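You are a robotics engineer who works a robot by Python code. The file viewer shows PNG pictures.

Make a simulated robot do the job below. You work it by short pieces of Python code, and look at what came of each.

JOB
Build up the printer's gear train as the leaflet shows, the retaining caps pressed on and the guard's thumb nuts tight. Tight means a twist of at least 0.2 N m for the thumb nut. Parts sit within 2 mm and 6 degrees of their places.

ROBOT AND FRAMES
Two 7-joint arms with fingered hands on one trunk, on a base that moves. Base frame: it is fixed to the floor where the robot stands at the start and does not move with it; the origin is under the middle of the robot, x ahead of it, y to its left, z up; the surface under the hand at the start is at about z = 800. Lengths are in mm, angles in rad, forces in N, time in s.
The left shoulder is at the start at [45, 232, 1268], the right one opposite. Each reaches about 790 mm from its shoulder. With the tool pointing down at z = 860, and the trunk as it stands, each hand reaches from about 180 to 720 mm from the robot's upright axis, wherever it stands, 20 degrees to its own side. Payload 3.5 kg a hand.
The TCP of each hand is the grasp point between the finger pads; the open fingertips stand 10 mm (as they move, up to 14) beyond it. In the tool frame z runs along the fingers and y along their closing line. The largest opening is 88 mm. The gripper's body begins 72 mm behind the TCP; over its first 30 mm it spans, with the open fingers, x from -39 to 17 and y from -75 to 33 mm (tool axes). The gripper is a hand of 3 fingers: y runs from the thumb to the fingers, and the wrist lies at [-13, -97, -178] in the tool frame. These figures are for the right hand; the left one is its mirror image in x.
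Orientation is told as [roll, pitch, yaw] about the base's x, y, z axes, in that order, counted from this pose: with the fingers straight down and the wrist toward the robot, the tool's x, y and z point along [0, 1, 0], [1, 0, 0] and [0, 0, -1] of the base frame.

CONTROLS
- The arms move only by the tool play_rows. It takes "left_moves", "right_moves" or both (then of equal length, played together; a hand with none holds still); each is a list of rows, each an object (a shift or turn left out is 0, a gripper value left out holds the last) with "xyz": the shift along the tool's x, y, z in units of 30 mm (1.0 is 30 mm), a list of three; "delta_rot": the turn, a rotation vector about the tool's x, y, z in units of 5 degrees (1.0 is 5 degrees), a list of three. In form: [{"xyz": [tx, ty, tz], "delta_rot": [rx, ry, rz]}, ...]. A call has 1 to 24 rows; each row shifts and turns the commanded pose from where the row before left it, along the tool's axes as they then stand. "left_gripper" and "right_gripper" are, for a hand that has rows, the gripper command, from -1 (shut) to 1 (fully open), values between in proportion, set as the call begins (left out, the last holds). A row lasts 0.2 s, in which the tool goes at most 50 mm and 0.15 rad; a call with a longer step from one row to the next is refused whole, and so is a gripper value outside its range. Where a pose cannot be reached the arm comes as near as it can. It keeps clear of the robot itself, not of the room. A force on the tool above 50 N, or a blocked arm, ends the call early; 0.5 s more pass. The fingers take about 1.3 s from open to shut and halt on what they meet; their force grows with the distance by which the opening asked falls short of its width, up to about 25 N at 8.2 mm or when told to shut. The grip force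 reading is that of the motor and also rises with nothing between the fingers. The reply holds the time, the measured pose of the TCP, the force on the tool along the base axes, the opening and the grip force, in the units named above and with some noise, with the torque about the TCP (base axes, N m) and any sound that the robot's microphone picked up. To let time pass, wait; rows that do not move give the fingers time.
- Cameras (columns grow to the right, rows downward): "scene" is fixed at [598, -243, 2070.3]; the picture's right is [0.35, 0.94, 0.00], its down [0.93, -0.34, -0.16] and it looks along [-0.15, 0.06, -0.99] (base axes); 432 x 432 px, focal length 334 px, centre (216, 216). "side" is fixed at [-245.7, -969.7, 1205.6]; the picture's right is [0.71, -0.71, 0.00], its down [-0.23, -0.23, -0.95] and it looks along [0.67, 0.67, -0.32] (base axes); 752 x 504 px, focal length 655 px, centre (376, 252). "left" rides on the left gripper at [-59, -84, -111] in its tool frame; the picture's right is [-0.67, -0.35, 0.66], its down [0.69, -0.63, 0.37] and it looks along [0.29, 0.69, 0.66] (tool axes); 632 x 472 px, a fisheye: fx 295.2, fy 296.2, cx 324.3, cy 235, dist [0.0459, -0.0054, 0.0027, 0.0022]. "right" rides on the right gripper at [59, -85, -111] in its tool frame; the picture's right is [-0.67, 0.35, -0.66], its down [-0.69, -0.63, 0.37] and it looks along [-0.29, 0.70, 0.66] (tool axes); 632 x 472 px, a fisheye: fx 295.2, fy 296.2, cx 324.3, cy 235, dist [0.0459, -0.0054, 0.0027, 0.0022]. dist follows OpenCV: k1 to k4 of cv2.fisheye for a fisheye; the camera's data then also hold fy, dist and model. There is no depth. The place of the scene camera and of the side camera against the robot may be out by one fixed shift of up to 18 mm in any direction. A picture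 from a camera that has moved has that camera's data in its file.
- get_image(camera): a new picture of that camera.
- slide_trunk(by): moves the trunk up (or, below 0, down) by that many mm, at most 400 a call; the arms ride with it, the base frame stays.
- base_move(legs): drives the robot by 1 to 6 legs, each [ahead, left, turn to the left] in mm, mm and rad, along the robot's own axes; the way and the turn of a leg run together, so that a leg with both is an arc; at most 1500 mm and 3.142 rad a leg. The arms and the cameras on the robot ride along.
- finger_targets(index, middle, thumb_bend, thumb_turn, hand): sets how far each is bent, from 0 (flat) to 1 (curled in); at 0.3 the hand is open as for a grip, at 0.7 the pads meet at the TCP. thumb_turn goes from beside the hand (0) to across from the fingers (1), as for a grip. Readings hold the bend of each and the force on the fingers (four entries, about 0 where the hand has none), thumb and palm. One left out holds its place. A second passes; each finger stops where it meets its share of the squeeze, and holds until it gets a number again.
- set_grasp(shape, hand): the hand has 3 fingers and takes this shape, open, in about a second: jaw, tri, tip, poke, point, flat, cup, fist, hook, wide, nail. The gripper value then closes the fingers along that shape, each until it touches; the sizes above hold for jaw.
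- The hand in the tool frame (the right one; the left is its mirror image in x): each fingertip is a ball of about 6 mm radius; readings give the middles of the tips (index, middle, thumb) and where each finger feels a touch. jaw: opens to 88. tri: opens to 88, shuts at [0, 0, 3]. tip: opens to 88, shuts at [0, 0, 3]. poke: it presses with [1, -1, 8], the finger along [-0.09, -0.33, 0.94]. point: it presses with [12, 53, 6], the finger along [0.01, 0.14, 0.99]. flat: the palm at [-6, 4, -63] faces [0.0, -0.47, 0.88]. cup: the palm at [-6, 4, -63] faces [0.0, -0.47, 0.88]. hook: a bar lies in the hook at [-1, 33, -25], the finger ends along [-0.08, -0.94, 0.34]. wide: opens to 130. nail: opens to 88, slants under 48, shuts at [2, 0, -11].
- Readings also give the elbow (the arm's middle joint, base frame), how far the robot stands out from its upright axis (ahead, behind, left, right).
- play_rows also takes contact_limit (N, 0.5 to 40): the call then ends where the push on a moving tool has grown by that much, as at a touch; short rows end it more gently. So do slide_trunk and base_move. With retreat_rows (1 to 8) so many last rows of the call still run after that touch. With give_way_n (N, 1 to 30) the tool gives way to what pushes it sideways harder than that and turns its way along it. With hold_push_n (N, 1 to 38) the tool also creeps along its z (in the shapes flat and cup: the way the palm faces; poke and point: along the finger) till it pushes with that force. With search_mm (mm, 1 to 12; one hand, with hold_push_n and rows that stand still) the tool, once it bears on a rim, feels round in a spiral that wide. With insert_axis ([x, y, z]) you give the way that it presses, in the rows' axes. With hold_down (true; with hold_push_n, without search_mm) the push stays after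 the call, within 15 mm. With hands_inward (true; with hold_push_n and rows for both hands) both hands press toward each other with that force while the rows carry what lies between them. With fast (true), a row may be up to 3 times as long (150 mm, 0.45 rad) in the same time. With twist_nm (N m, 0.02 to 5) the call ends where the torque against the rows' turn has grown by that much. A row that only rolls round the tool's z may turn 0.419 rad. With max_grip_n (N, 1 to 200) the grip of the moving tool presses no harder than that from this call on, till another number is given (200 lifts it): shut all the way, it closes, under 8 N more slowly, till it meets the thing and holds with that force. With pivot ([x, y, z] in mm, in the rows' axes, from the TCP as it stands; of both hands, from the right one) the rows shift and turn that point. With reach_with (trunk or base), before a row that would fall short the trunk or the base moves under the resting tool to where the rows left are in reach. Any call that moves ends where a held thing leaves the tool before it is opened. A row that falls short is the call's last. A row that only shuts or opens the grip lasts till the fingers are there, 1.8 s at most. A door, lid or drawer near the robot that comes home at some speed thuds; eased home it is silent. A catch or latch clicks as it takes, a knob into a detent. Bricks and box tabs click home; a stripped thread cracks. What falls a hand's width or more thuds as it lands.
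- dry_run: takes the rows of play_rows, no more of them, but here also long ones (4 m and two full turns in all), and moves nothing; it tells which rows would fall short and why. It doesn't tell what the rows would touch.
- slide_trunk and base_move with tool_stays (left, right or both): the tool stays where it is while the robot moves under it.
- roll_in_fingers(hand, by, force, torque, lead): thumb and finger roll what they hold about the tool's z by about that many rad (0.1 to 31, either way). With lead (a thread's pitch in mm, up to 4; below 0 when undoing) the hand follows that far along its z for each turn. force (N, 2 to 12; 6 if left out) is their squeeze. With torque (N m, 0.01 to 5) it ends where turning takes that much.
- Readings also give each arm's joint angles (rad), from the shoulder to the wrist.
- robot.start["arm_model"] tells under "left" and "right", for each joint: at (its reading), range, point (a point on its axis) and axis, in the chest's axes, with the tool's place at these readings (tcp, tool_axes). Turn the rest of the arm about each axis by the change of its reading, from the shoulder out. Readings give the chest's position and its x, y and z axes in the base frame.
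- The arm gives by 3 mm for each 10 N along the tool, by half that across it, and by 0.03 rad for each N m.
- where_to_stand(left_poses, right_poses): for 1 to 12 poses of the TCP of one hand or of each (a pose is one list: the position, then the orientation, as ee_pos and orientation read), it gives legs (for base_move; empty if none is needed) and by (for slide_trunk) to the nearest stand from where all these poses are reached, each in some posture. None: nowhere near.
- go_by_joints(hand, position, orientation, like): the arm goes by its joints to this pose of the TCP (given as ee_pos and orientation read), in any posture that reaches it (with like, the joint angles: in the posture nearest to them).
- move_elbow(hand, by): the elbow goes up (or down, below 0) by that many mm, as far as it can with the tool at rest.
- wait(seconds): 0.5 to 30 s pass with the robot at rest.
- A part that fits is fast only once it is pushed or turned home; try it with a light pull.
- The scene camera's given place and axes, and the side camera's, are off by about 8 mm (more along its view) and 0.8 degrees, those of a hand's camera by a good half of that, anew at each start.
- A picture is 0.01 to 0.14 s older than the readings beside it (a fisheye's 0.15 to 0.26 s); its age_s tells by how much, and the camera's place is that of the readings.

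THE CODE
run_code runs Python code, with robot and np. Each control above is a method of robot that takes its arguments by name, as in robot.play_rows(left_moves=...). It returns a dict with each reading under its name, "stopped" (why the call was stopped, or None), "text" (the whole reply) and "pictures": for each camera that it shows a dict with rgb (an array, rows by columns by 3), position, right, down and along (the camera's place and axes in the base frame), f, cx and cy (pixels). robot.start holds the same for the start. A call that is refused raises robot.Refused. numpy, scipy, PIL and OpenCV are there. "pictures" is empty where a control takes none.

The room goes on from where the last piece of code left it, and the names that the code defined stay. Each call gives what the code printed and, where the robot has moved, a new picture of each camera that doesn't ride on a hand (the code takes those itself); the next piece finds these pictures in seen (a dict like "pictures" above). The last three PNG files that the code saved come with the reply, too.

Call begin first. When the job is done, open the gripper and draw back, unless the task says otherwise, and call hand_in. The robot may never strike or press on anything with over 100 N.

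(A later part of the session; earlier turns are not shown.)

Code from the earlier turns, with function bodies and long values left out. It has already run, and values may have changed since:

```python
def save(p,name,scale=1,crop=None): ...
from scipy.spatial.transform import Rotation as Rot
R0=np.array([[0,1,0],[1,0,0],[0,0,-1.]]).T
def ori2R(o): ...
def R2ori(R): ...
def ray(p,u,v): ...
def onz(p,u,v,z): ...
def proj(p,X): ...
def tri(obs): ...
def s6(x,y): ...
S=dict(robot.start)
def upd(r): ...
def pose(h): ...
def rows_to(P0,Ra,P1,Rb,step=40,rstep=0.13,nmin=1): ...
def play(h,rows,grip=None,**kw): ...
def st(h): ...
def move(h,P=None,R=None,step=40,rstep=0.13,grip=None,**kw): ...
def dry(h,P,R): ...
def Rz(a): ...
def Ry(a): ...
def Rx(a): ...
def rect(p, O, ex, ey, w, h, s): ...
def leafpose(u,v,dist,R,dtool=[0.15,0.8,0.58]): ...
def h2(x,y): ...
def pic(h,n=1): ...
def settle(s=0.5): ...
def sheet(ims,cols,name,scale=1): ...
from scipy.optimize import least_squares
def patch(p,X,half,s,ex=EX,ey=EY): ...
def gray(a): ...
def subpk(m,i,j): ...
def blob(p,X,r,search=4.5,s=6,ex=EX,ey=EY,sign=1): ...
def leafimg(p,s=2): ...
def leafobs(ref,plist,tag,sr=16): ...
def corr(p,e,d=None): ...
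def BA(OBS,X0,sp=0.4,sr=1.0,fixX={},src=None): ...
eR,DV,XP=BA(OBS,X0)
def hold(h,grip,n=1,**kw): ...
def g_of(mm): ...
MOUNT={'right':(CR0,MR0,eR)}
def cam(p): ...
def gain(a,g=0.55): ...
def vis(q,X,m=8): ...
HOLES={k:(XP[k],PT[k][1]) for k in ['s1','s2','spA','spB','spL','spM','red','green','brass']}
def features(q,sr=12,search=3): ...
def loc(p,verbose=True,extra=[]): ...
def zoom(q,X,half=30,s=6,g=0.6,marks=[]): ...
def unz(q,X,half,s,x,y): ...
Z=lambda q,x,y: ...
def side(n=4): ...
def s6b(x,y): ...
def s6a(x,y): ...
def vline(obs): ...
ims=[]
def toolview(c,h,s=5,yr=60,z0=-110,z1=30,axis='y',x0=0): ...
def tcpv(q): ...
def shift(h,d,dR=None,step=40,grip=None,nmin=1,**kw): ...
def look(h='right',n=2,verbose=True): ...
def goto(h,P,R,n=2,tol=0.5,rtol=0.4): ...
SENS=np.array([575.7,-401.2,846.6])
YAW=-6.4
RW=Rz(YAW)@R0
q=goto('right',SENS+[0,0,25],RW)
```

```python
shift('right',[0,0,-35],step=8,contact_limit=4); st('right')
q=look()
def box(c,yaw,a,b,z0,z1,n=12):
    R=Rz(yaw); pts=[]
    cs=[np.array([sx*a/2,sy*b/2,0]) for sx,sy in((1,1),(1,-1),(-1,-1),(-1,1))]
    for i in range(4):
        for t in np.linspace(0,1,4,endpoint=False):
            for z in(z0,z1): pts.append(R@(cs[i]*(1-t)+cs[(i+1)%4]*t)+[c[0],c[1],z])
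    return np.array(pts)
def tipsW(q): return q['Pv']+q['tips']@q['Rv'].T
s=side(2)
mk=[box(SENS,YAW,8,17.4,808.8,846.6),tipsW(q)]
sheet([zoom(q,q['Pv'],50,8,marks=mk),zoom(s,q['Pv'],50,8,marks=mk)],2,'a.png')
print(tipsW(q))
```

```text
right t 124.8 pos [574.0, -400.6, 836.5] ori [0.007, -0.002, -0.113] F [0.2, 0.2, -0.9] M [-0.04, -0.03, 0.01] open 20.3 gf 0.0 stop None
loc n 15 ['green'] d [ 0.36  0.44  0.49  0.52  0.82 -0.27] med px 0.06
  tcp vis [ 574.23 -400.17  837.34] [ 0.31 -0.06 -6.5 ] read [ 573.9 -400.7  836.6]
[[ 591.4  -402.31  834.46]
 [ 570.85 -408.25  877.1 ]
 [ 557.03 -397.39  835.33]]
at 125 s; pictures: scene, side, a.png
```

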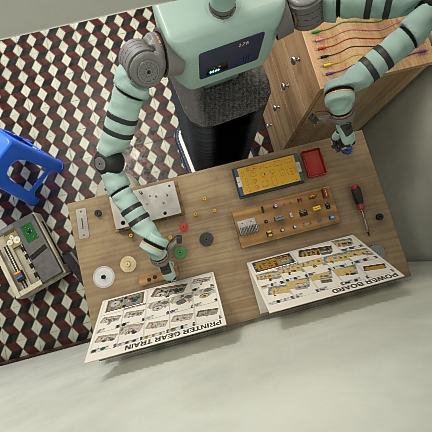

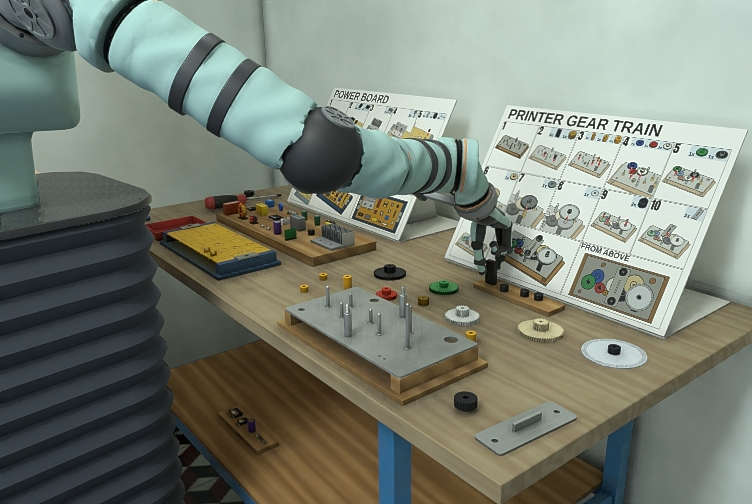

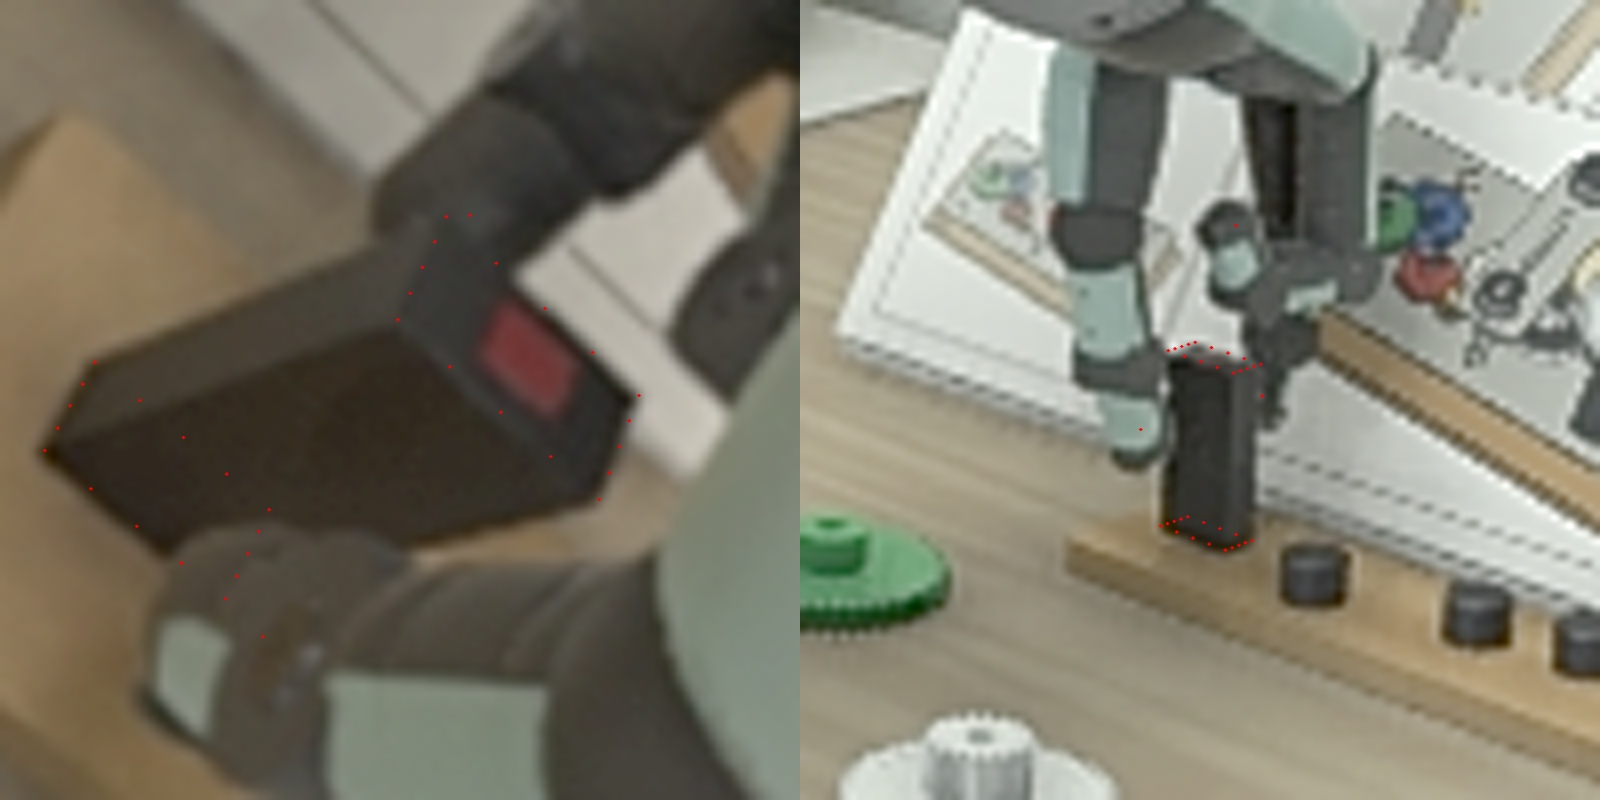

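```python
shift('right',[1.5,-1.3,0]); q=look(); print(tipsW(q))
hold('right',-1,1,max_grip_n=15); settle(); st('right'); print(S['right_fingertips'],S['right_finger forces'],S['right_mean force'])
q=look(); s=side(2)
mk=[box(SENS,YAW,8,17.4,808.8,846.6),tipsW(q)]
sheet([zoom(q,q['Pv'],50,8,marks=mk),zoom(s,q['Pv'],50,8,marks=mk)],2,'a.png')
print(S['text'])
```

```text
loc n 14 ['green'] d [ 0.28  0.6  -0.01  1.01  0.23  0.39] med px 0.05
  tcp vis [ 575.38 -402.35  837.73] [ 0.31 -0.05 -6.49] read [ 575.6 -402.2  838. ]
[[ 592.55 -404.49  834.84]
 [ 572.01 -410.44  877.48]
 [ 558.18 -399.58  835.72]]
right t 128.4 pos [575.8, -402.1, 837.4] ori [0.005, -0.002, -0.113] F [0.4, 0.1, -1.3] M [-0.02, 0.01, 0.0] open 4.7 gf 14.9 stop None
[[1.1, 7.8, 2.9], [-7.5, -2.7, -47.1], [-0.3, -8.7, 1.9]] [14.0, 0.0, 0.0, 0.0, 13.8, 0.1] [0.4, 0.23, -0.18]
loc n 14 ['green'] d [0.27 0.61 0.05 0.93 0.35 0.23] med px 0.06
  tcp vis [ 575.56 -402.21  837.24] [ 0.31 -0.05 -6.5 ] read [ 575.8 -402.1  837.4]
time: 128.9
left_ee_pos: [395.4, 250.2, 1049.7]
left_orientation: [-0.002, 0.003, 0.346]
left_wrist_force: [0.0, 0.1, 0.8]
left_mean force: [0.03, -0.03, -0.19]
left_moment: [0.02, -0.01, 0.01]
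left_opening: 0.0
left_grasp_force: 0.1
left_shape: fist
left_bend: [1.0, 1.0, 0.85, 0.85]
left_finger forces: [0.0, 0.0, 0.0, 0.0, 0.1, 0.1]
left_fingertips: [[-4.0, -5.0, -48.9], [7.2, -5.9, -47.7], [-17.0, 15.0, -15.9]]
left_joint angles: [1.855, 1.395, -1.974, 2.449, 1.304, -1.47, 2.389]
left_elbow: [210.4, 465.7, 1368.1]
right_ee_pos: [575.8, -402.1, 837.4]
right_orientation: [0.005, -0.002, -0.113]
right_wrist_force: [0.4, -0.6, 0.2]
right_mean force: [0.65, 0.2, 0.14]
right_moment: [0.02, -0.01, -0.04]
right_opening: 4.7
right_grasp_force: 15.2
right_shape: tip
right_bend: [0.68, 1.0, 0.67, 1.0]
right_finger forces: [13.9, 0.0, 0.1, 0.0, 13.8, 0.0]
right_fingertips: [[1.1, 7.8, 2.9], [-7.5, -1.6, -48.9], [-0.3, -8.7, 1.9]]
right_touch: [[0.9, 3.9, 2.7], -, [0.1, -4.6, 2.2]]
right_joint angles: [0.586, 0.84, -0.559, 1.175, 0.988, -0.929, 0.684]
right_elbow: [197.2, -436.4, 1080.9]
trunk travel left (down, up): [-318.0, 136.0]
robot x, y, heading: [0.5, 1.3, -0.004]
stands out: [611.0, 230.0, 539.0, 511.0]
chest position: [-11.8, -0.8, 1244.2]
chest axes: [[0.9986, 0.0, -0.0532], [0.0, 1.0, 0.0003], [0.0532, -0.0003, 0.9986]]
at 129 s; pictures: scene, side, a.png
```

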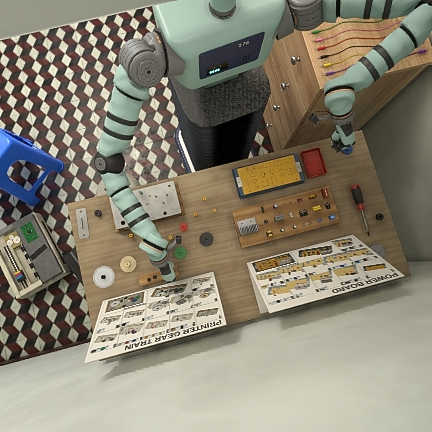

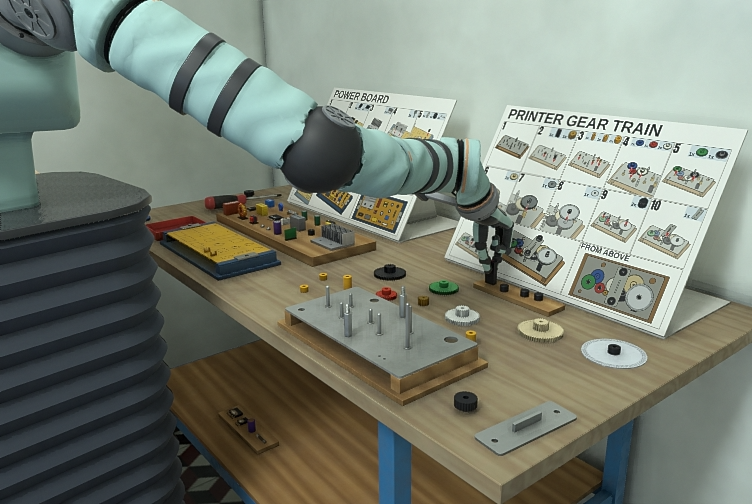

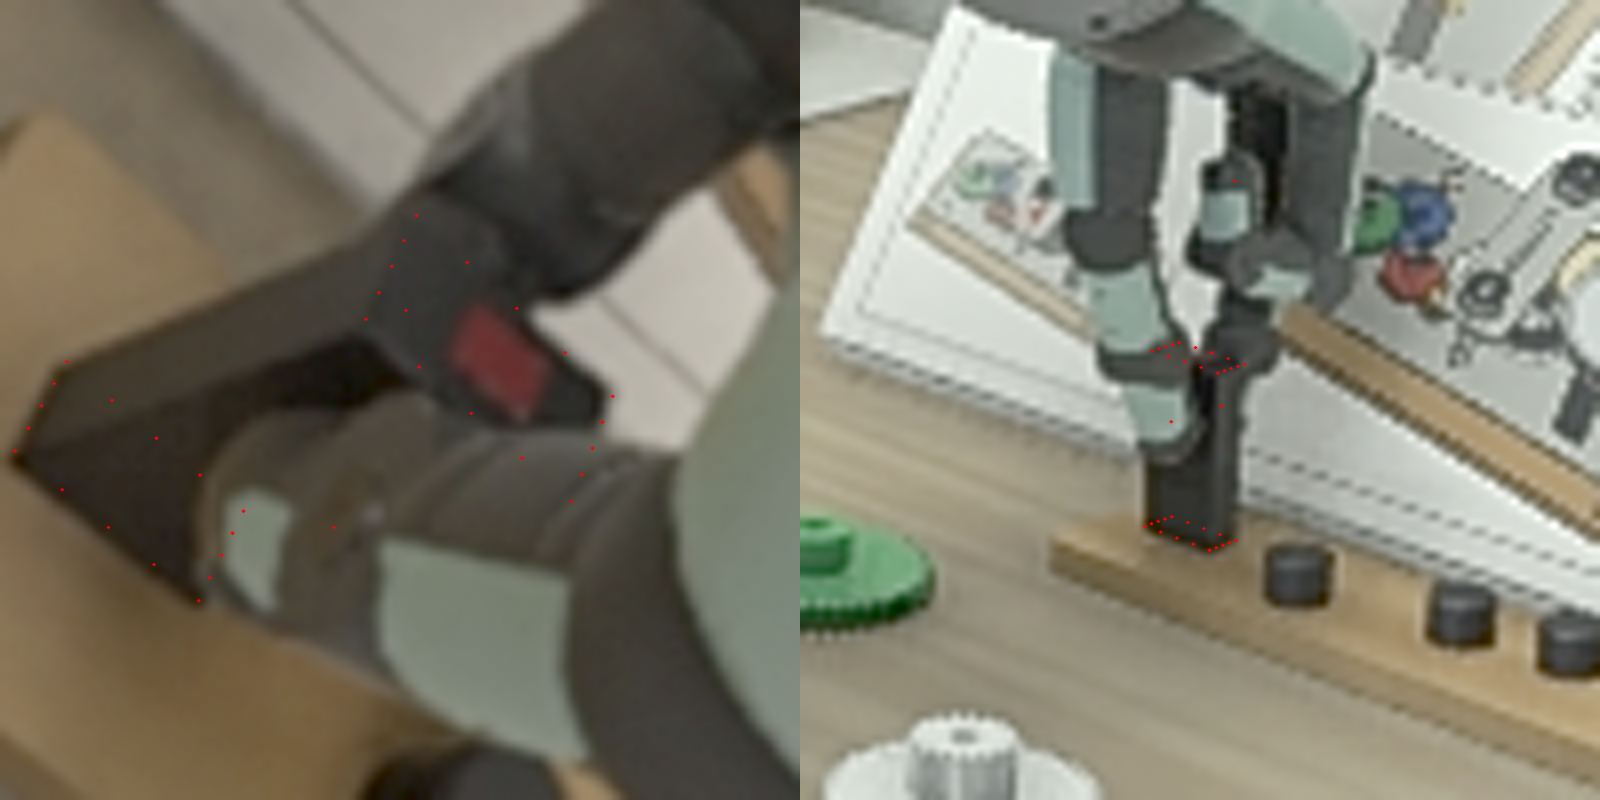

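```python
def toT(q,X): return (np.asarray(X)-q['Pv'])@q['Rv']
def toW(q,X): return q['Pv']+np.asarray(X)@q['Rv'].T
qg=q; sensT=toT(q,box(SENS,YAW,8,17.4,808.8,846.6)); sbT=toT(q,[SENS[0],SENS[1],808.8]); print(sbT)
shift('right',[0,0,12],step=3,contact_limit=8); st('right')
shift('right',[-5,0,25],step=10); st('right')
q=look(); s=side(3)
mk=[toW(q,sensT)]
sheet([zoom(q,toW(q,[0,0,12]),50,8,marks=mk),zoom(s,toW(q,[0,0,12]),50,8,marks=mk)],2,'a.png')
```

```text
[ 0.87  0.01 28.44]
right t 130.1 pos [574.0, -402.4, 848.6] ori [0.005, -0.002, -0.113] F [-0.4, 0.7, -0.5] M [0.0, 0.01, -0.01] open 4.7 gf 15.0 stop None
right t 131.0 pos [570.3, -402.1, 874.3] ori [0.005, -0.002, -0.113] F [-0.1, -0.3, -1.0] M [0.01, 0.01, 0.01] open 4.7 gf 15.0 stop None
loc n 28 ['green'] d [ 0.39  0.52 -0.21 -0.22  1.14  0.53] med px 0.08
  tcp vis [ 570.99 -401.89  873.88] [ 0.26 -0.08 -6.5 ] read [ 570.3 -402.1  874.1]
at 131 s; pictures: scene, side, a.png
```

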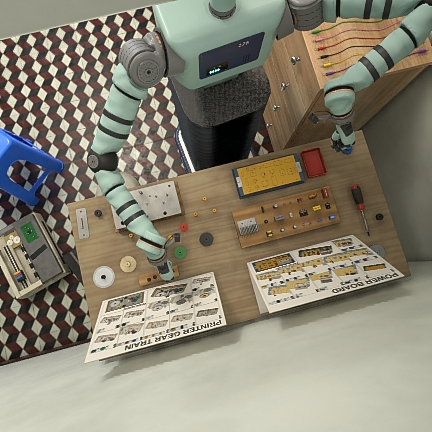

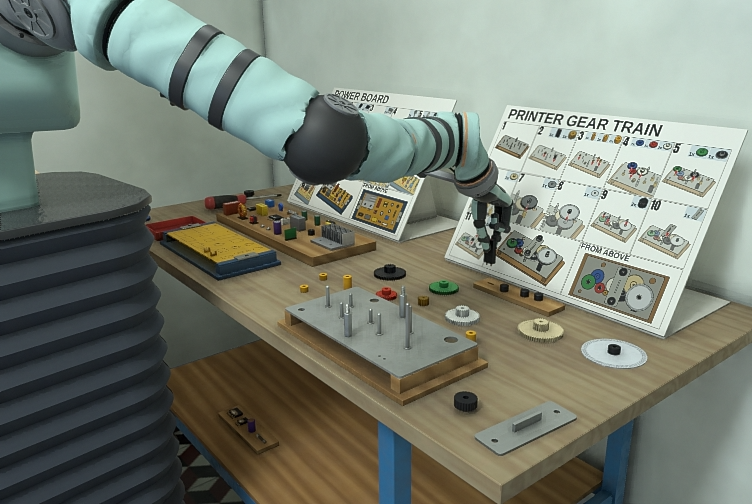

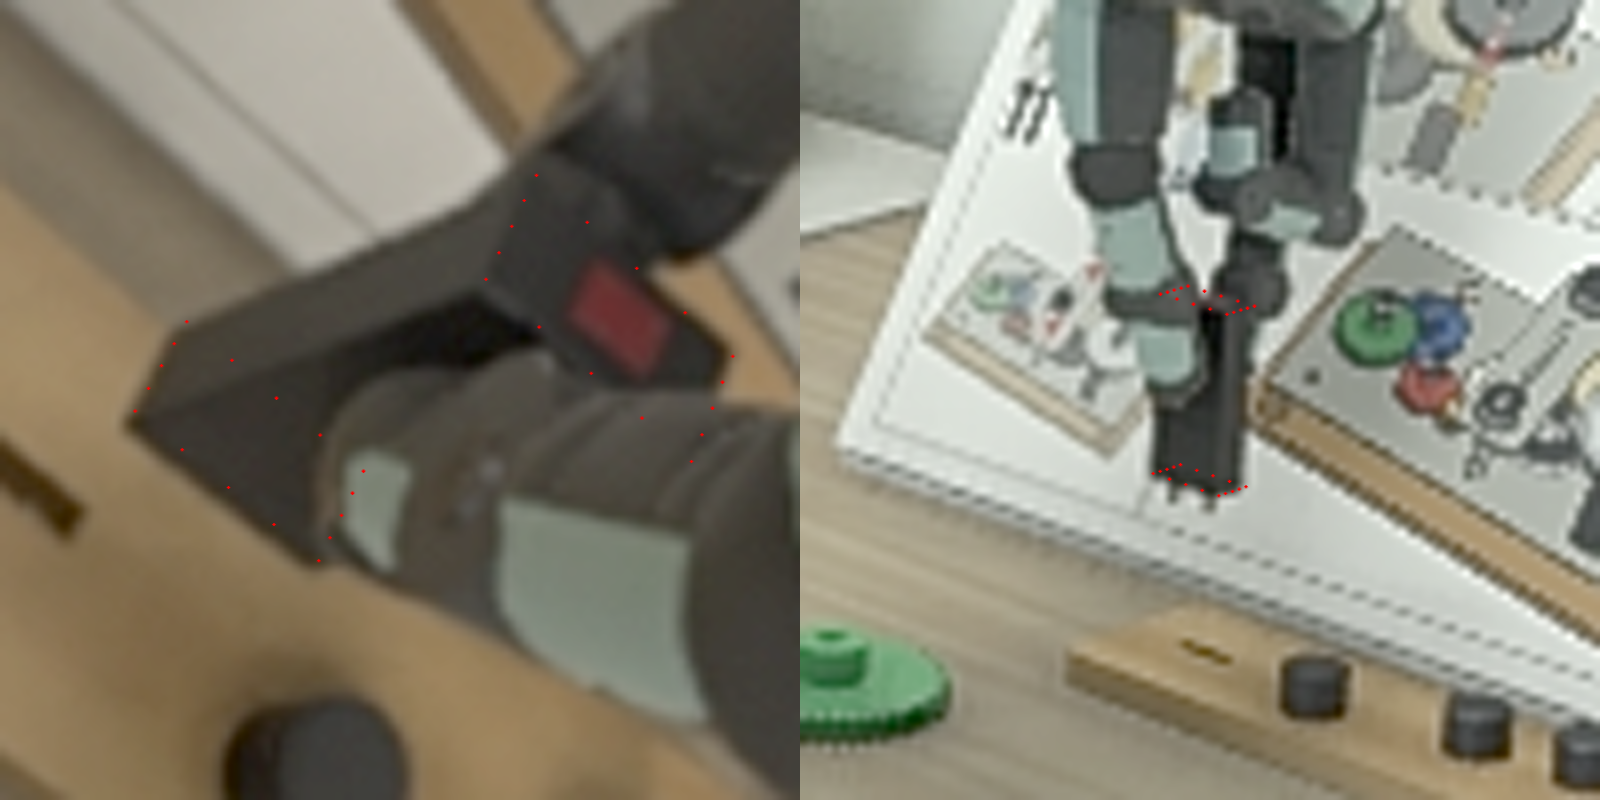

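```python
sbT=sbT+[0,-0.4,0]; sensT=sensT+[0,-0.4,0]
HS=(XP['s1']+XP['s2'])/2; HS[2]=829.8
move('right',[540,-410,950],RW)
tgt=HS-RW@sbT; print(tgt)
move('right',[tgt[0],tgt[1],950],RW)
q=goto('right',tgt+[0,0,55],RW,n=1)
shift('right',tgt+[0,0,25]-q['Pv'],step=8,contact_limit=3)
q=look(); s=side(3)
mk=[toW(q,sensT),XP['s1'],XP['s2']]
sheet([zoom(q,toW(q,[0,0,28]),50,8,marks=mk),zoom(s,toW(q,[0,0,12]),50,8,marks=mk)],2,'a.png')
save(q,'b.png',2); print(toW(q,sbT)-HS)
```

```text
[ 244.76 -481.5   858.24]
  err [-1.81 -0.31  1.05] [ 0.05 -0.17  0.07]
  err [ 0.65  0.45 -0.05] [0.16 0.22 0.1 ]
loc n 47 ['s1', 's2', 'spM'] d [-0.75  0.63 -0.32  0.65 -0.43  0.44] med px 0.04
  tcp vis [ 243.6  -481.39  883.14] [-0.12 -0.31 -6.47] read [ 243.2 -482.3  882.5]
[-1.01  0.04 24.89]
at 139 s; pictures: scene, side, a.png, b.png
```

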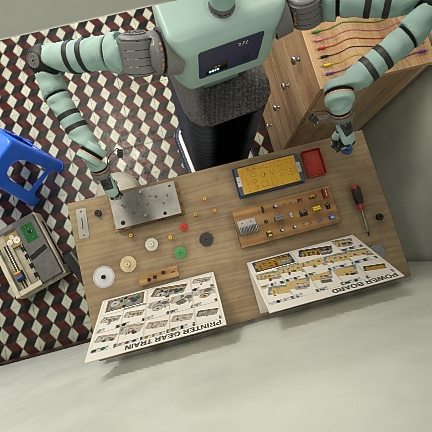

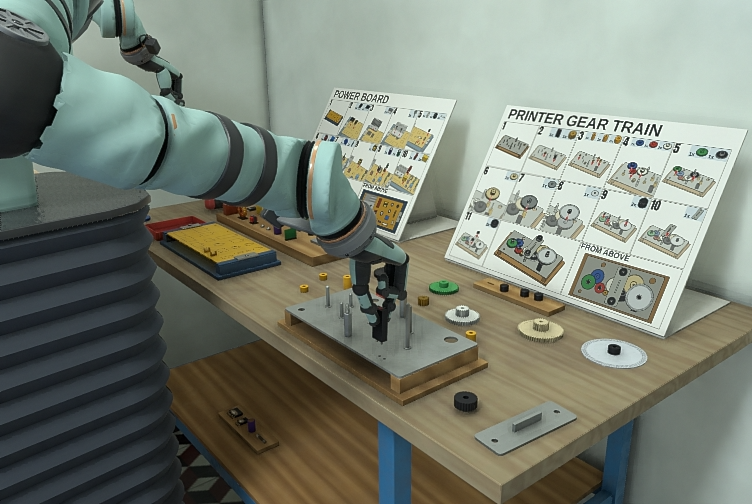

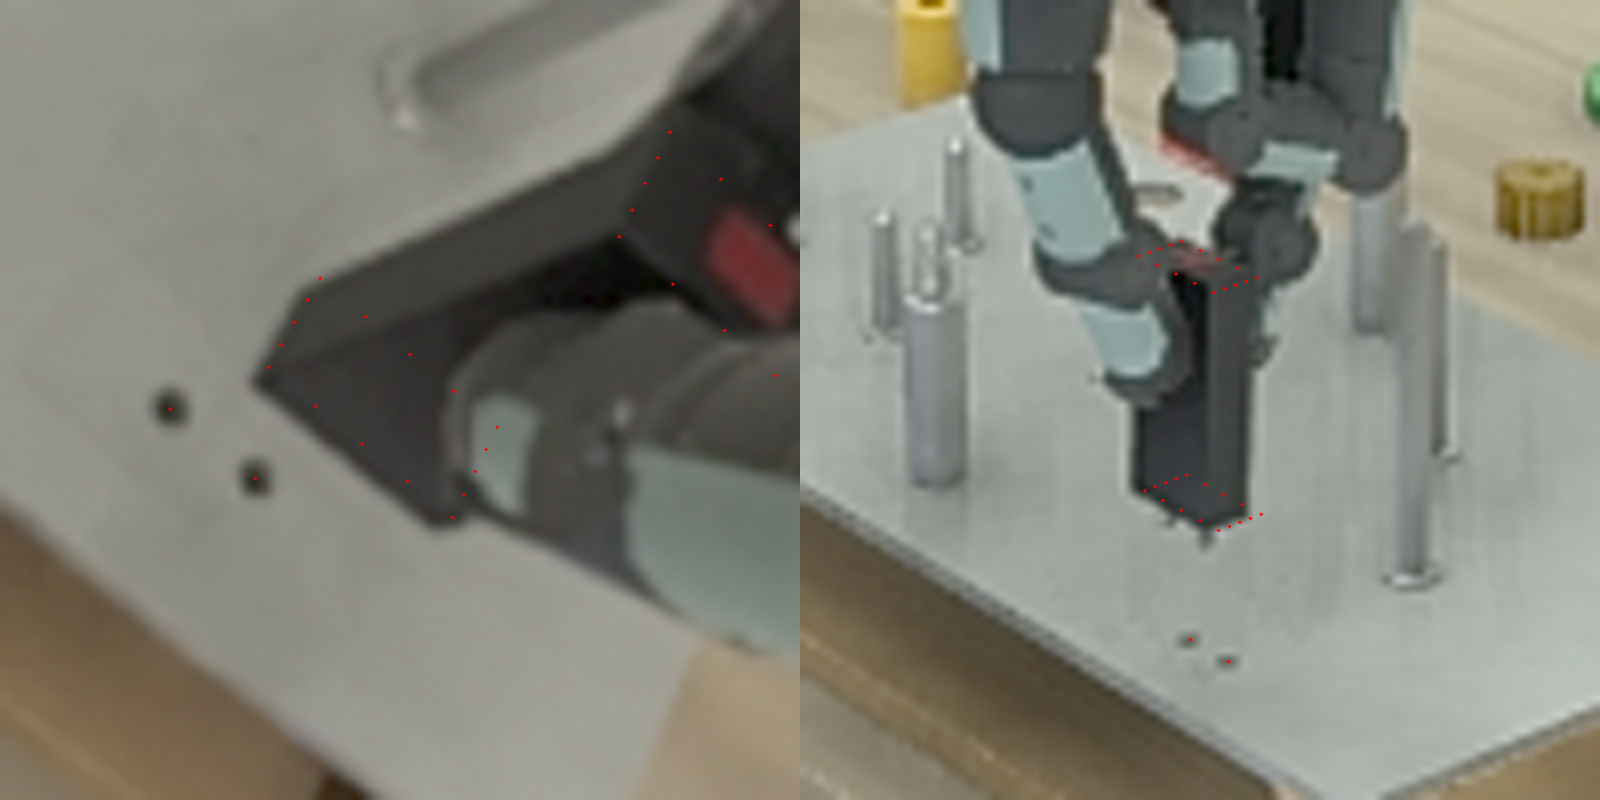

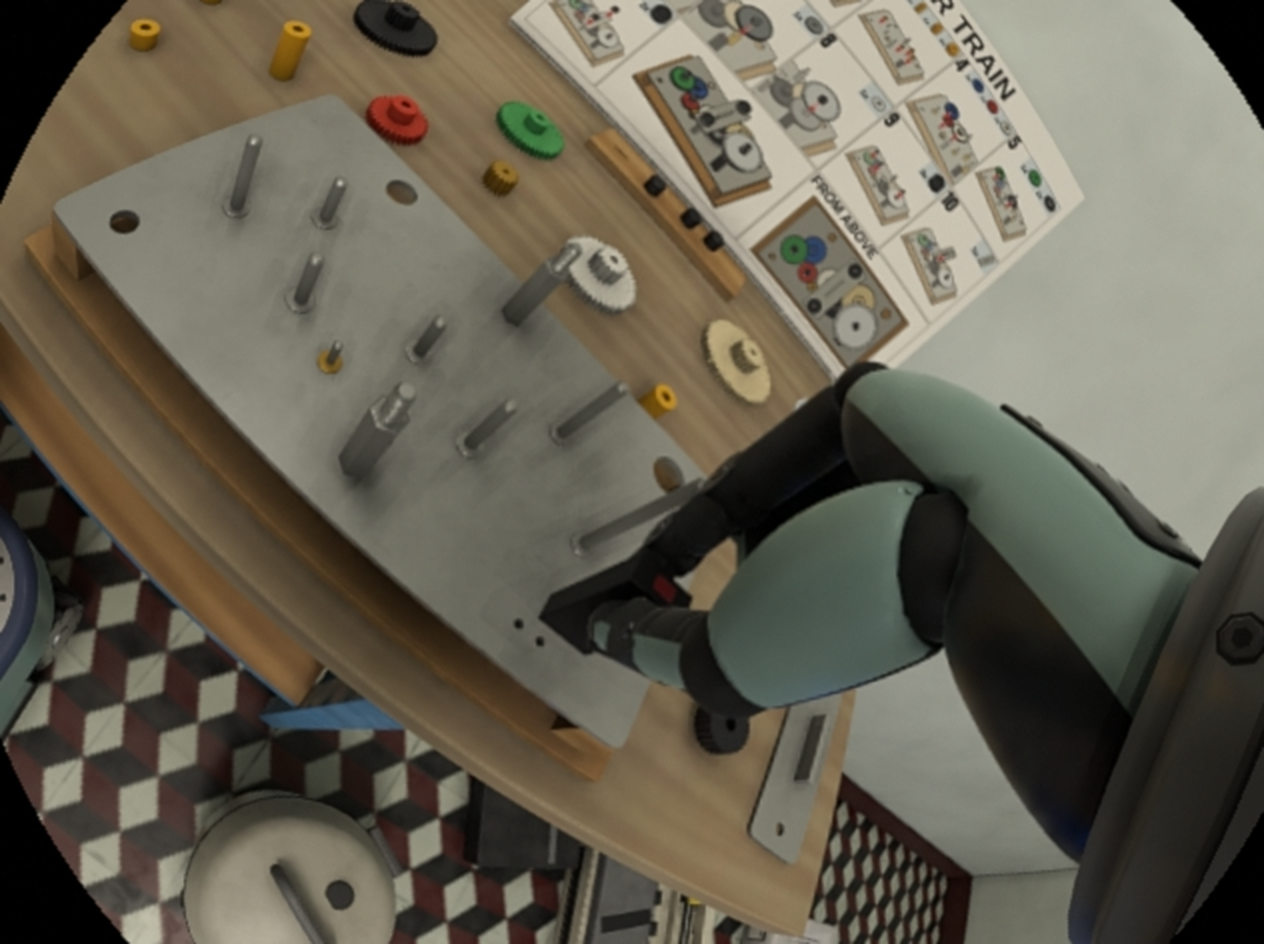

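```python
def fitpose(obs,X0,R0_,ps=3,rs=5):
    def f(x):
        R=Rot.from_rotvec(np.radians(x[3:])).as_matrix()@R0_
        r=[(proj(o[0],X0+x[:3]+R@np.array(m))-o[1:])/0.3 for m,o in obs]
        return np.concatenate(r+[x[:3]/ps,x[3:]/rs])
    s=least_squares(f,np.zeros(6)); print('res',s.fun[:-6]*0.3,'sd',np.sqrt(np.diag(np.linalg.inv(s.jac.T@s.jac))))
    return X0+s.x[:3],s.x[3:]
Zq=lambda x,y: unz(q,toW(q,[0,0,28]),50,8,x,y); Zs=lambda x,y: unz(s,toW(q,[0,0,12]),50,8,x,y)
obs=[([-4,8.7,0],Zq(250,381)),([4,8.7,0],Zq(302,288)),([-4,-8.7,0],Zq(437,530)),([0,0,38],Zq(755,265)),([-4,8.7,38],Zq(616,236)),
     ([-4,8.7,0],Zs(1131,490)),([-4,-8.7,0],Zs(1208,528)),([4,-8.7,0],Zs(1248,513)),([-4,-8.7,38],Zs(1209,288))]
Xb,rv=fitpose(obs,toW(q,sbT),Rz(YAW)); print(Xb-HS,rv,toT(q,Xb))
print(S['right_fingertips'],S['right_touch'])
```

```text
res [ 0.26 -0.03 -0.23  0.21  0.29 -0.29 -0.95  0.69  0.56 -0.48 -0.06 -0.25 -0.19 -0.01  0.02  0.06  0.29 -0.21] sd [0.12 0.11 0.16 0.21 0.23 0.54]
[-2.69  1.09 25.33] [0.28 2.14 1.27] [ 1.72 -2.17 27.99]
[[1.1, 7.8, 2.9], [-7.5, -1.6, -48.9], [0.3, -8.6, 2.1]] [[0.2, 4.1, 3.2], None, [1.4, -5.1, 2.2]]
at 139 s; pictures: none, as the robot has not moved
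```

```python
sbT=toT(q,Xb); RsT=q['Rv'].T@Rot.from_rotvec(np.radians(rv)).as_matrix()@Rz(YAW)
def place_err(q,ptT,RT,Xt,Rt):
    Rn=Rt@RT.T; Pn=np.array(Xt)-Rn@ptT
    return Pn-q['Pv'],Rn@q['Rv'].T
d,dR=place_err(q,sbT,RsT,HS+[0,0,14],Rz(YAW)); print(d,np.degrees(Rot.from_matrix(dR).as_rotvec()))
shift('right',d,dR,step=4,contact_limit=3)
q=look(); print(toW(q,sbT)-HS)
d,dR=place_err(q,sbT,RsT,HS+[0,0,8],Rz(YAW)); print(d,np.degrees(Rot.from_matrix(dR).as_rotvec()))
shift('right',d,step=3,contact_limit=3)
q=look(); s=side(3); print(toW(q,sbT)-HS)
sensM=box([0,0],0,8,17.4,0,38)
def smk(q): return [toW(q,sbT+sensM@RsT.T),toW(q,sbT+np.array([[0,4.5,-5],[0,-4.5,-5]])@RsT.T),XP['s1'],XP['s2']]
sheet([zoom(q,toW(q,[0,0,15]),50,8,marks=smk(q)),zoom(s,toW(q,[0,0,25]),25,16,marks=smk(q))],2,'a.png')
```

```text
[  1.6   -0.98 -11.28] [-0.28 -2.14 -1.27]
loc n 47 ['s1', 'spM'] d [-1.    0.15 -0.29  0.51 -0.84  0.01] med px 0.05
  tcp vis [ 245.43 -481.89  872.09] [-0.13 -2.36 -7.93] read [ 246.5 -483.1  871.6]
[ 0.19  0.48 14.23]
[-0.23 -0.47 -6.23] [-0.02 -0.1   0.19]
loc n 46 ['s1'] d [-0.37  0.14 -0.14  0.65  0.34  0.6 ] med px 0.04
  tcp vis [ 245.19 -482.87  866.49] [-0.14 -2.28 -7.91] read [ 246.3 -484.6  866.2]
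[-0.09 -0.49  8.63]
at 142 s; pictures: scene, side, a.png
```

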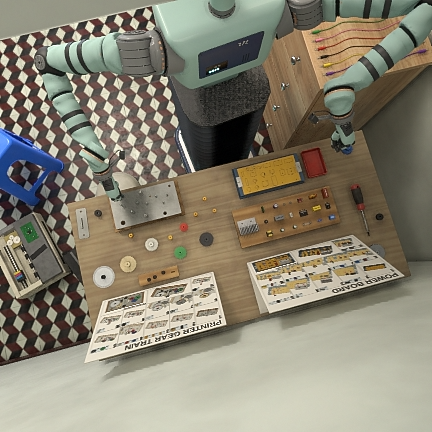

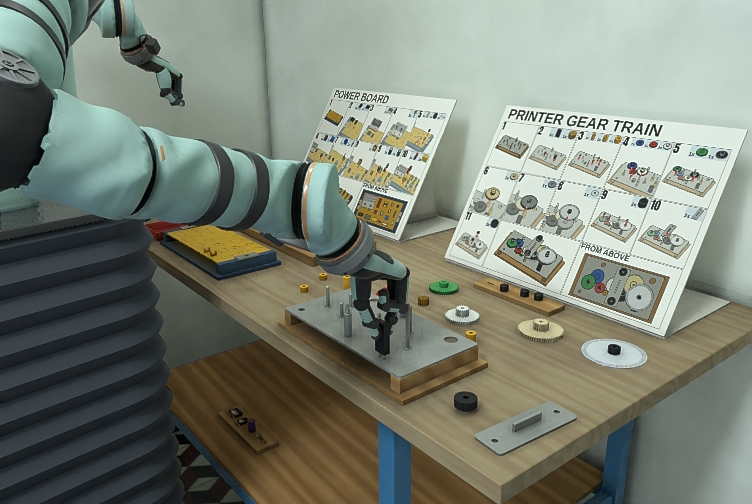

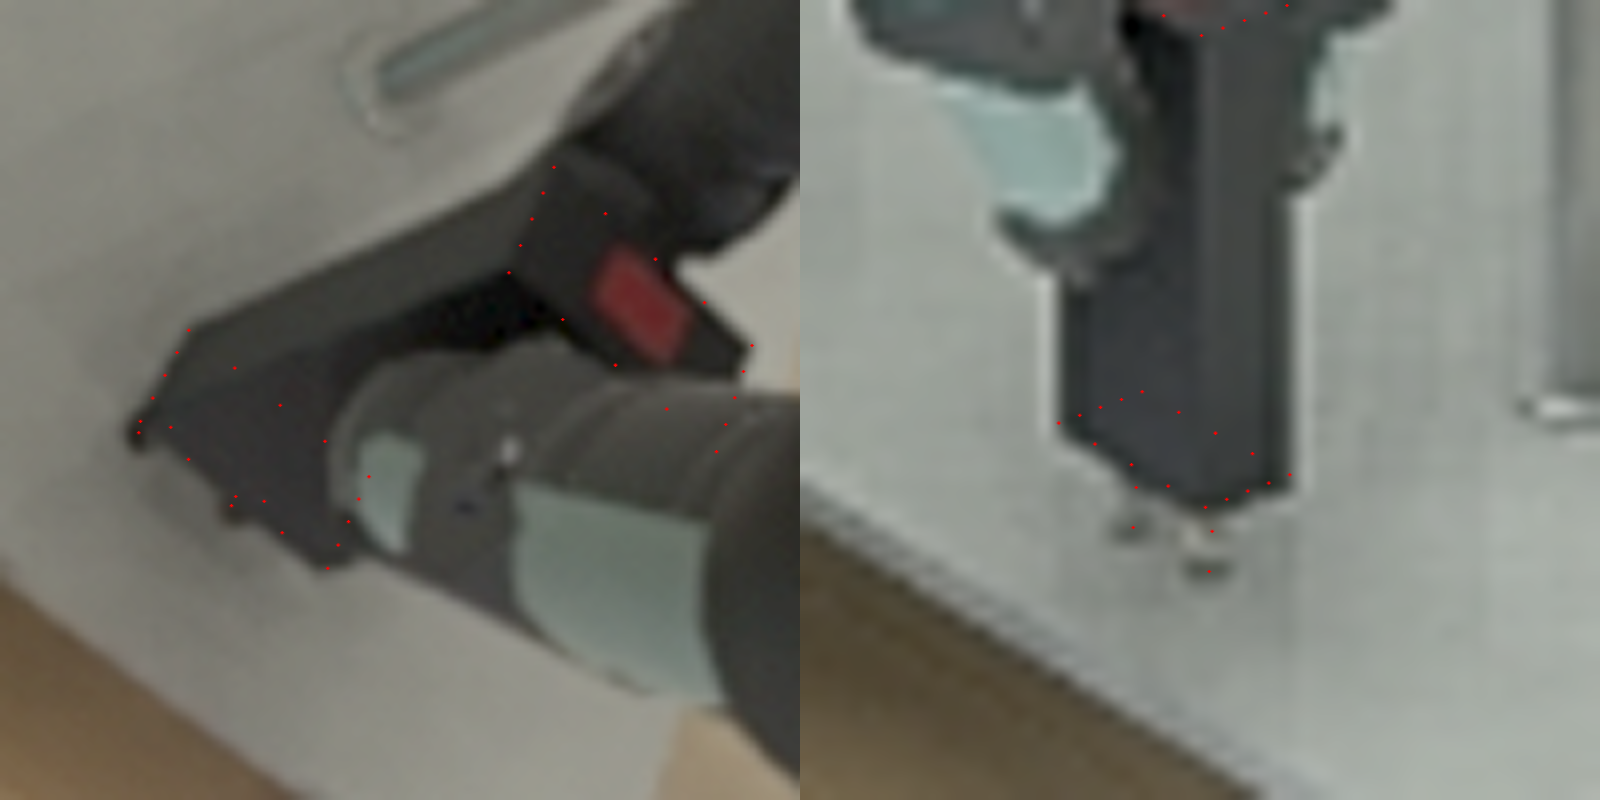

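```python
shift('right',[0,0.3,-10],step=1,contact_limit=3); st('right')
q=look(); s=side(3); print(toW(q,sbT)-HS,S['right_mean force'])
sheet([zoom(q,toW(q,[0,0,15]),50,8,marks=smk(q)),zoom(s,toW(q,[0,0,25]),25,16,marks=smk(q))],2,'a.png')
```

```text
STOP stopped in row 10 (right hand): the force on the tool changed by as much as was asked; the commanded pose now lies on the row's line, as far along as the tool got
right t 144.6 pos [245.6, -482.0, 859.6] ori [-0.002, -0.04, -0.138] F [-0.3, 0.0, -0.3] M [-0.01, -0.01, -0.02] open 4.6 gf 15.8 stop stopped in row 10 (right hand): the force on the tool changed by as much as was asked; the commanded pose now lies on the row's line, as far along as the tool got
loc n 41 [] d [-0.58  0.14 -0.27  0.04  0.41 -0.43] med px 0.04
  tcp vis [ 245.26 -482.1   859.29] [-0.17 -2.31 -7.96] read [ 245.8 -481.8  859.4]
[-0.01  0.27  1.43] [-1.94, -0.61, 0.41]
at 145 s; pictures: scene, side, a.png
```

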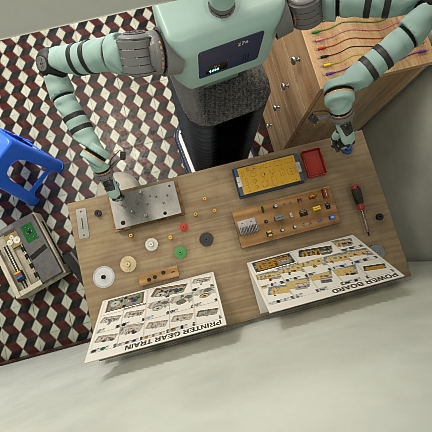

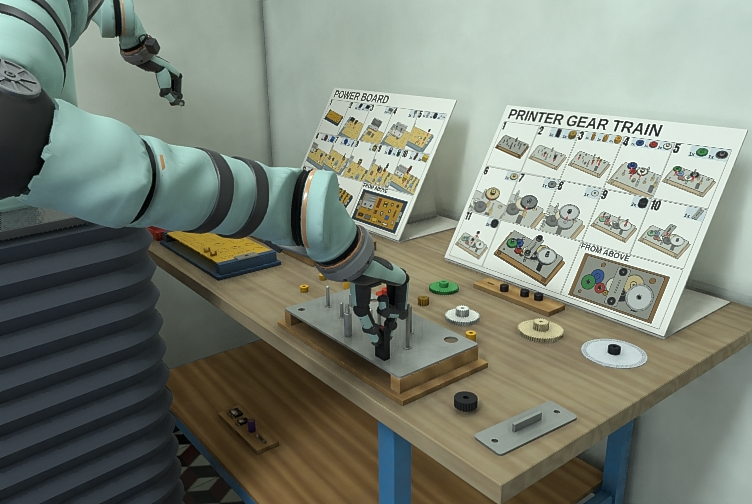

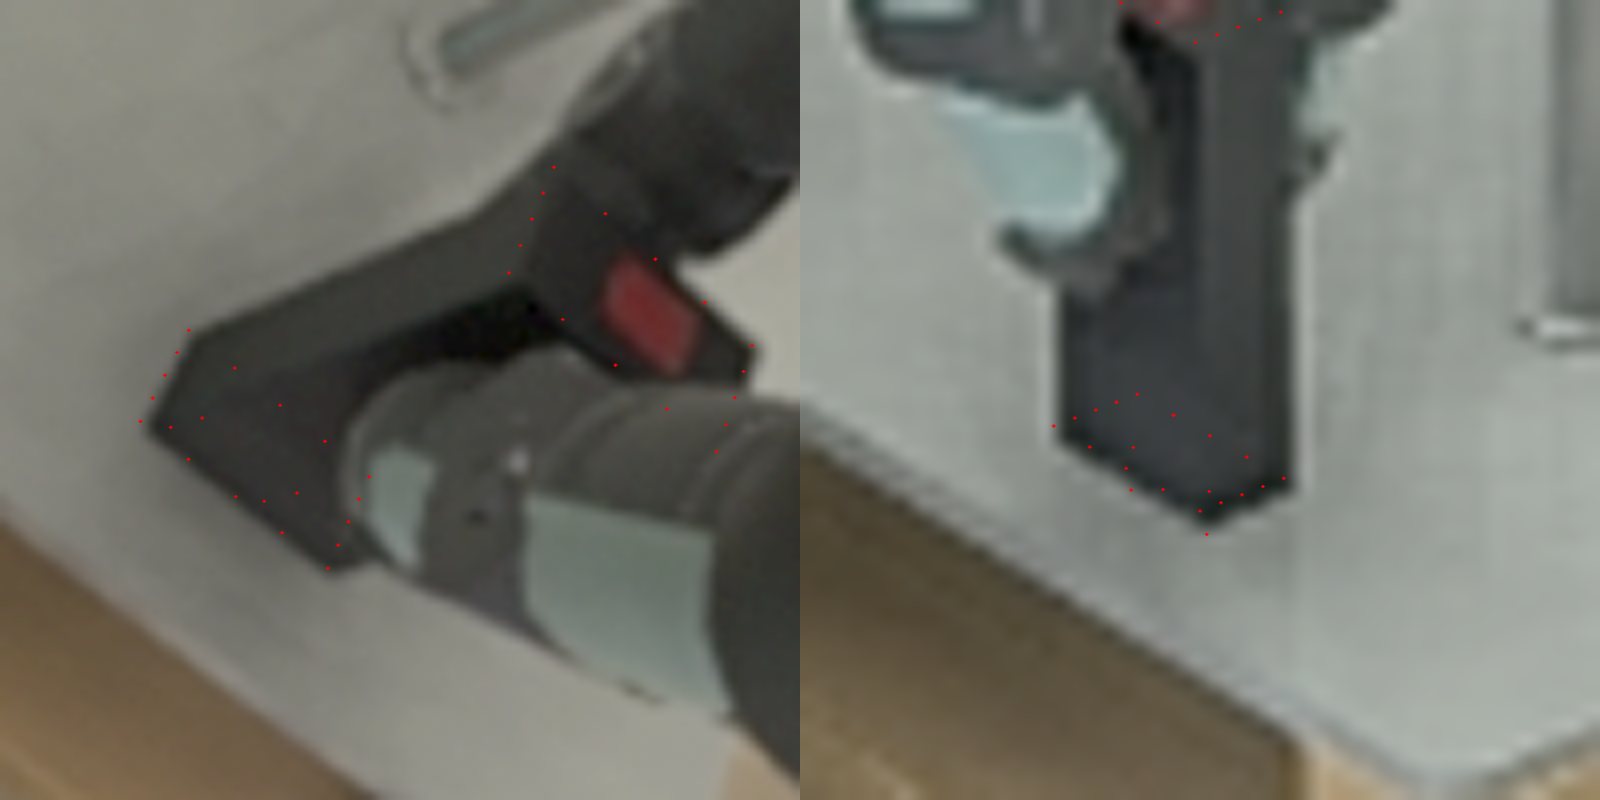

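```python
def snd(r): 
    return [l for l in r['text'].split('\n') if not l.startswith(('left_','right_','time','trunk','robot x','stands','chest'))]
for i in range(4):
    r=shift('right',[0,0,-1.2],step=0.6,contact_limit=10); settle(); print(S['right_ee_pos'],S['right_mean force'],snd(r))
    if S['right_mean force'][2]>7: break
q=look(); s=side(3); print(toW(q,sbT)-HS,S['right_mean force'])
mk=[box(HS,YAW,8,17.4,829.8,867.8)]
sheet([zoom(q,toW(q,[0,0,15]),50,8,marks=mk),zoom(s,toW(q,[0,0,15]),25,16,marks=mk)],2,'a.png')
```

```text
[245.8, -481.9, 859.4] [-1.92, 0.44, 1.13] ["right joints allow a turn about the tool's z of: [3.84, -0.349]"]
[246.8, -482.3, 858.5] [-2.13, -0.49, 5.44] ["right joints allow a turn about the tool's z of: [3.84, -0.349]"]
[246.5, -482.6, 858.8] [-3.24, -0.36, 7.87] ["right joints allow a turn about the tool's z of: [3.84, -0.349]"]
loc n 42 ['s1'] d [0.37 0.28 0.46 0.87 2.48 0.49] med px 0.08
  tcp vis [ 246.55 -483.15  858.92] [-0.15 -2.32 -7.85] read [ 246.5 -482.6  858.8]
[ 1.28 -0.78  1.07] [-3.7, -0.26, 7.88]
at 150 s; pictures: scene, side, a.png
```

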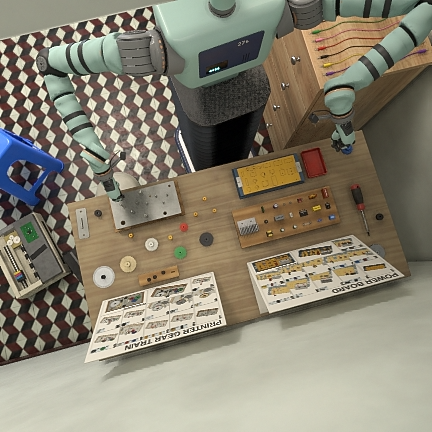

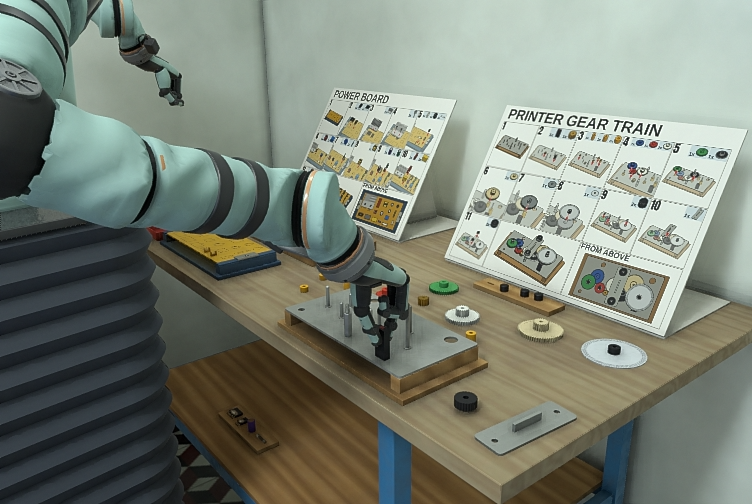

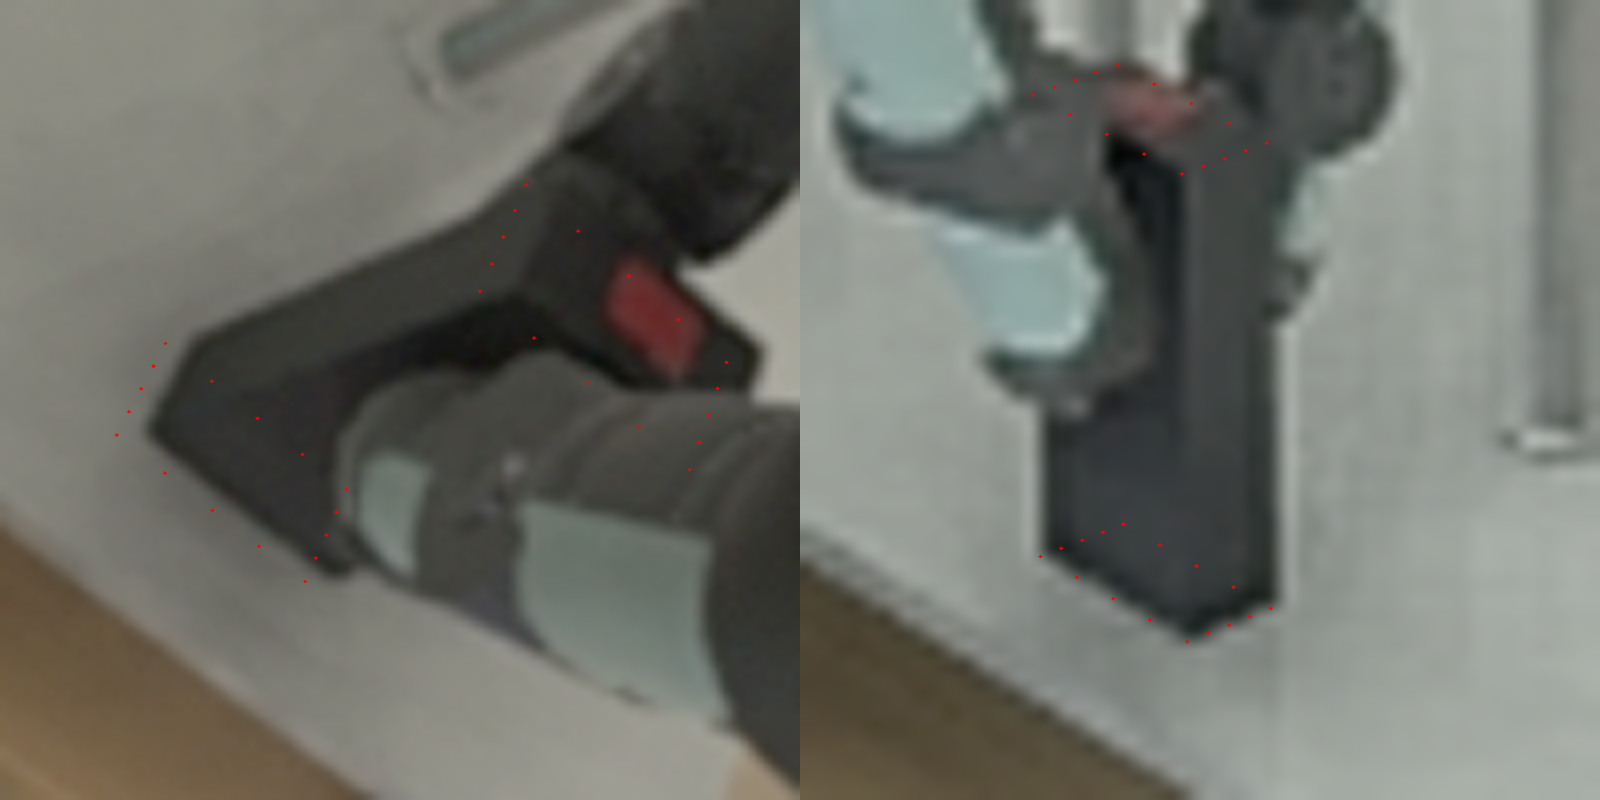

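```python
HOLES.pop('s1');HOLES.pop('s2')
shift('right',[-0.7,0,2.0]); settle(); print(S['right_mean force'])
hold('right',g_of(14),3); settle(); st('right'); print(S['right_mean force'],S['right_finger forces'])
shift('right',[0,0,26],step=6,contact_limit=4)
q=look(); s=side(3)
sheet([zoom(q,HS+[0,0,25],50,8,marks=mk),zoom(s,HS+[0,0,20],25,16,marks=mk)],2,'a.png')
```

```text
[-0.52, -0.35, 3.08]
right t 153.1 pos [245.8, -482.5, 856.9] ori [-0.004, -0.039, -0.138] F [-0.1, -0.4, 0.1] M [0.03, 0.01, -0.03] open 15.4 gf 0.2 stop None
[-0.24, -0.16, 0.08] [0.0, 0.1, 0.0, 0.1, 0.1, 0.1]
loc n 45 ['spM'] d [-0.62 -0.01 -0.31  0.92 -0.81  0.16] med px 0.05
  tcp vis [ 244.31 -481.62  883.74] [-0.16 -2.3  -7.95] read [ 245.7 -481.3  883.6]
at 155 s; pictures: scene, side, a.png
```

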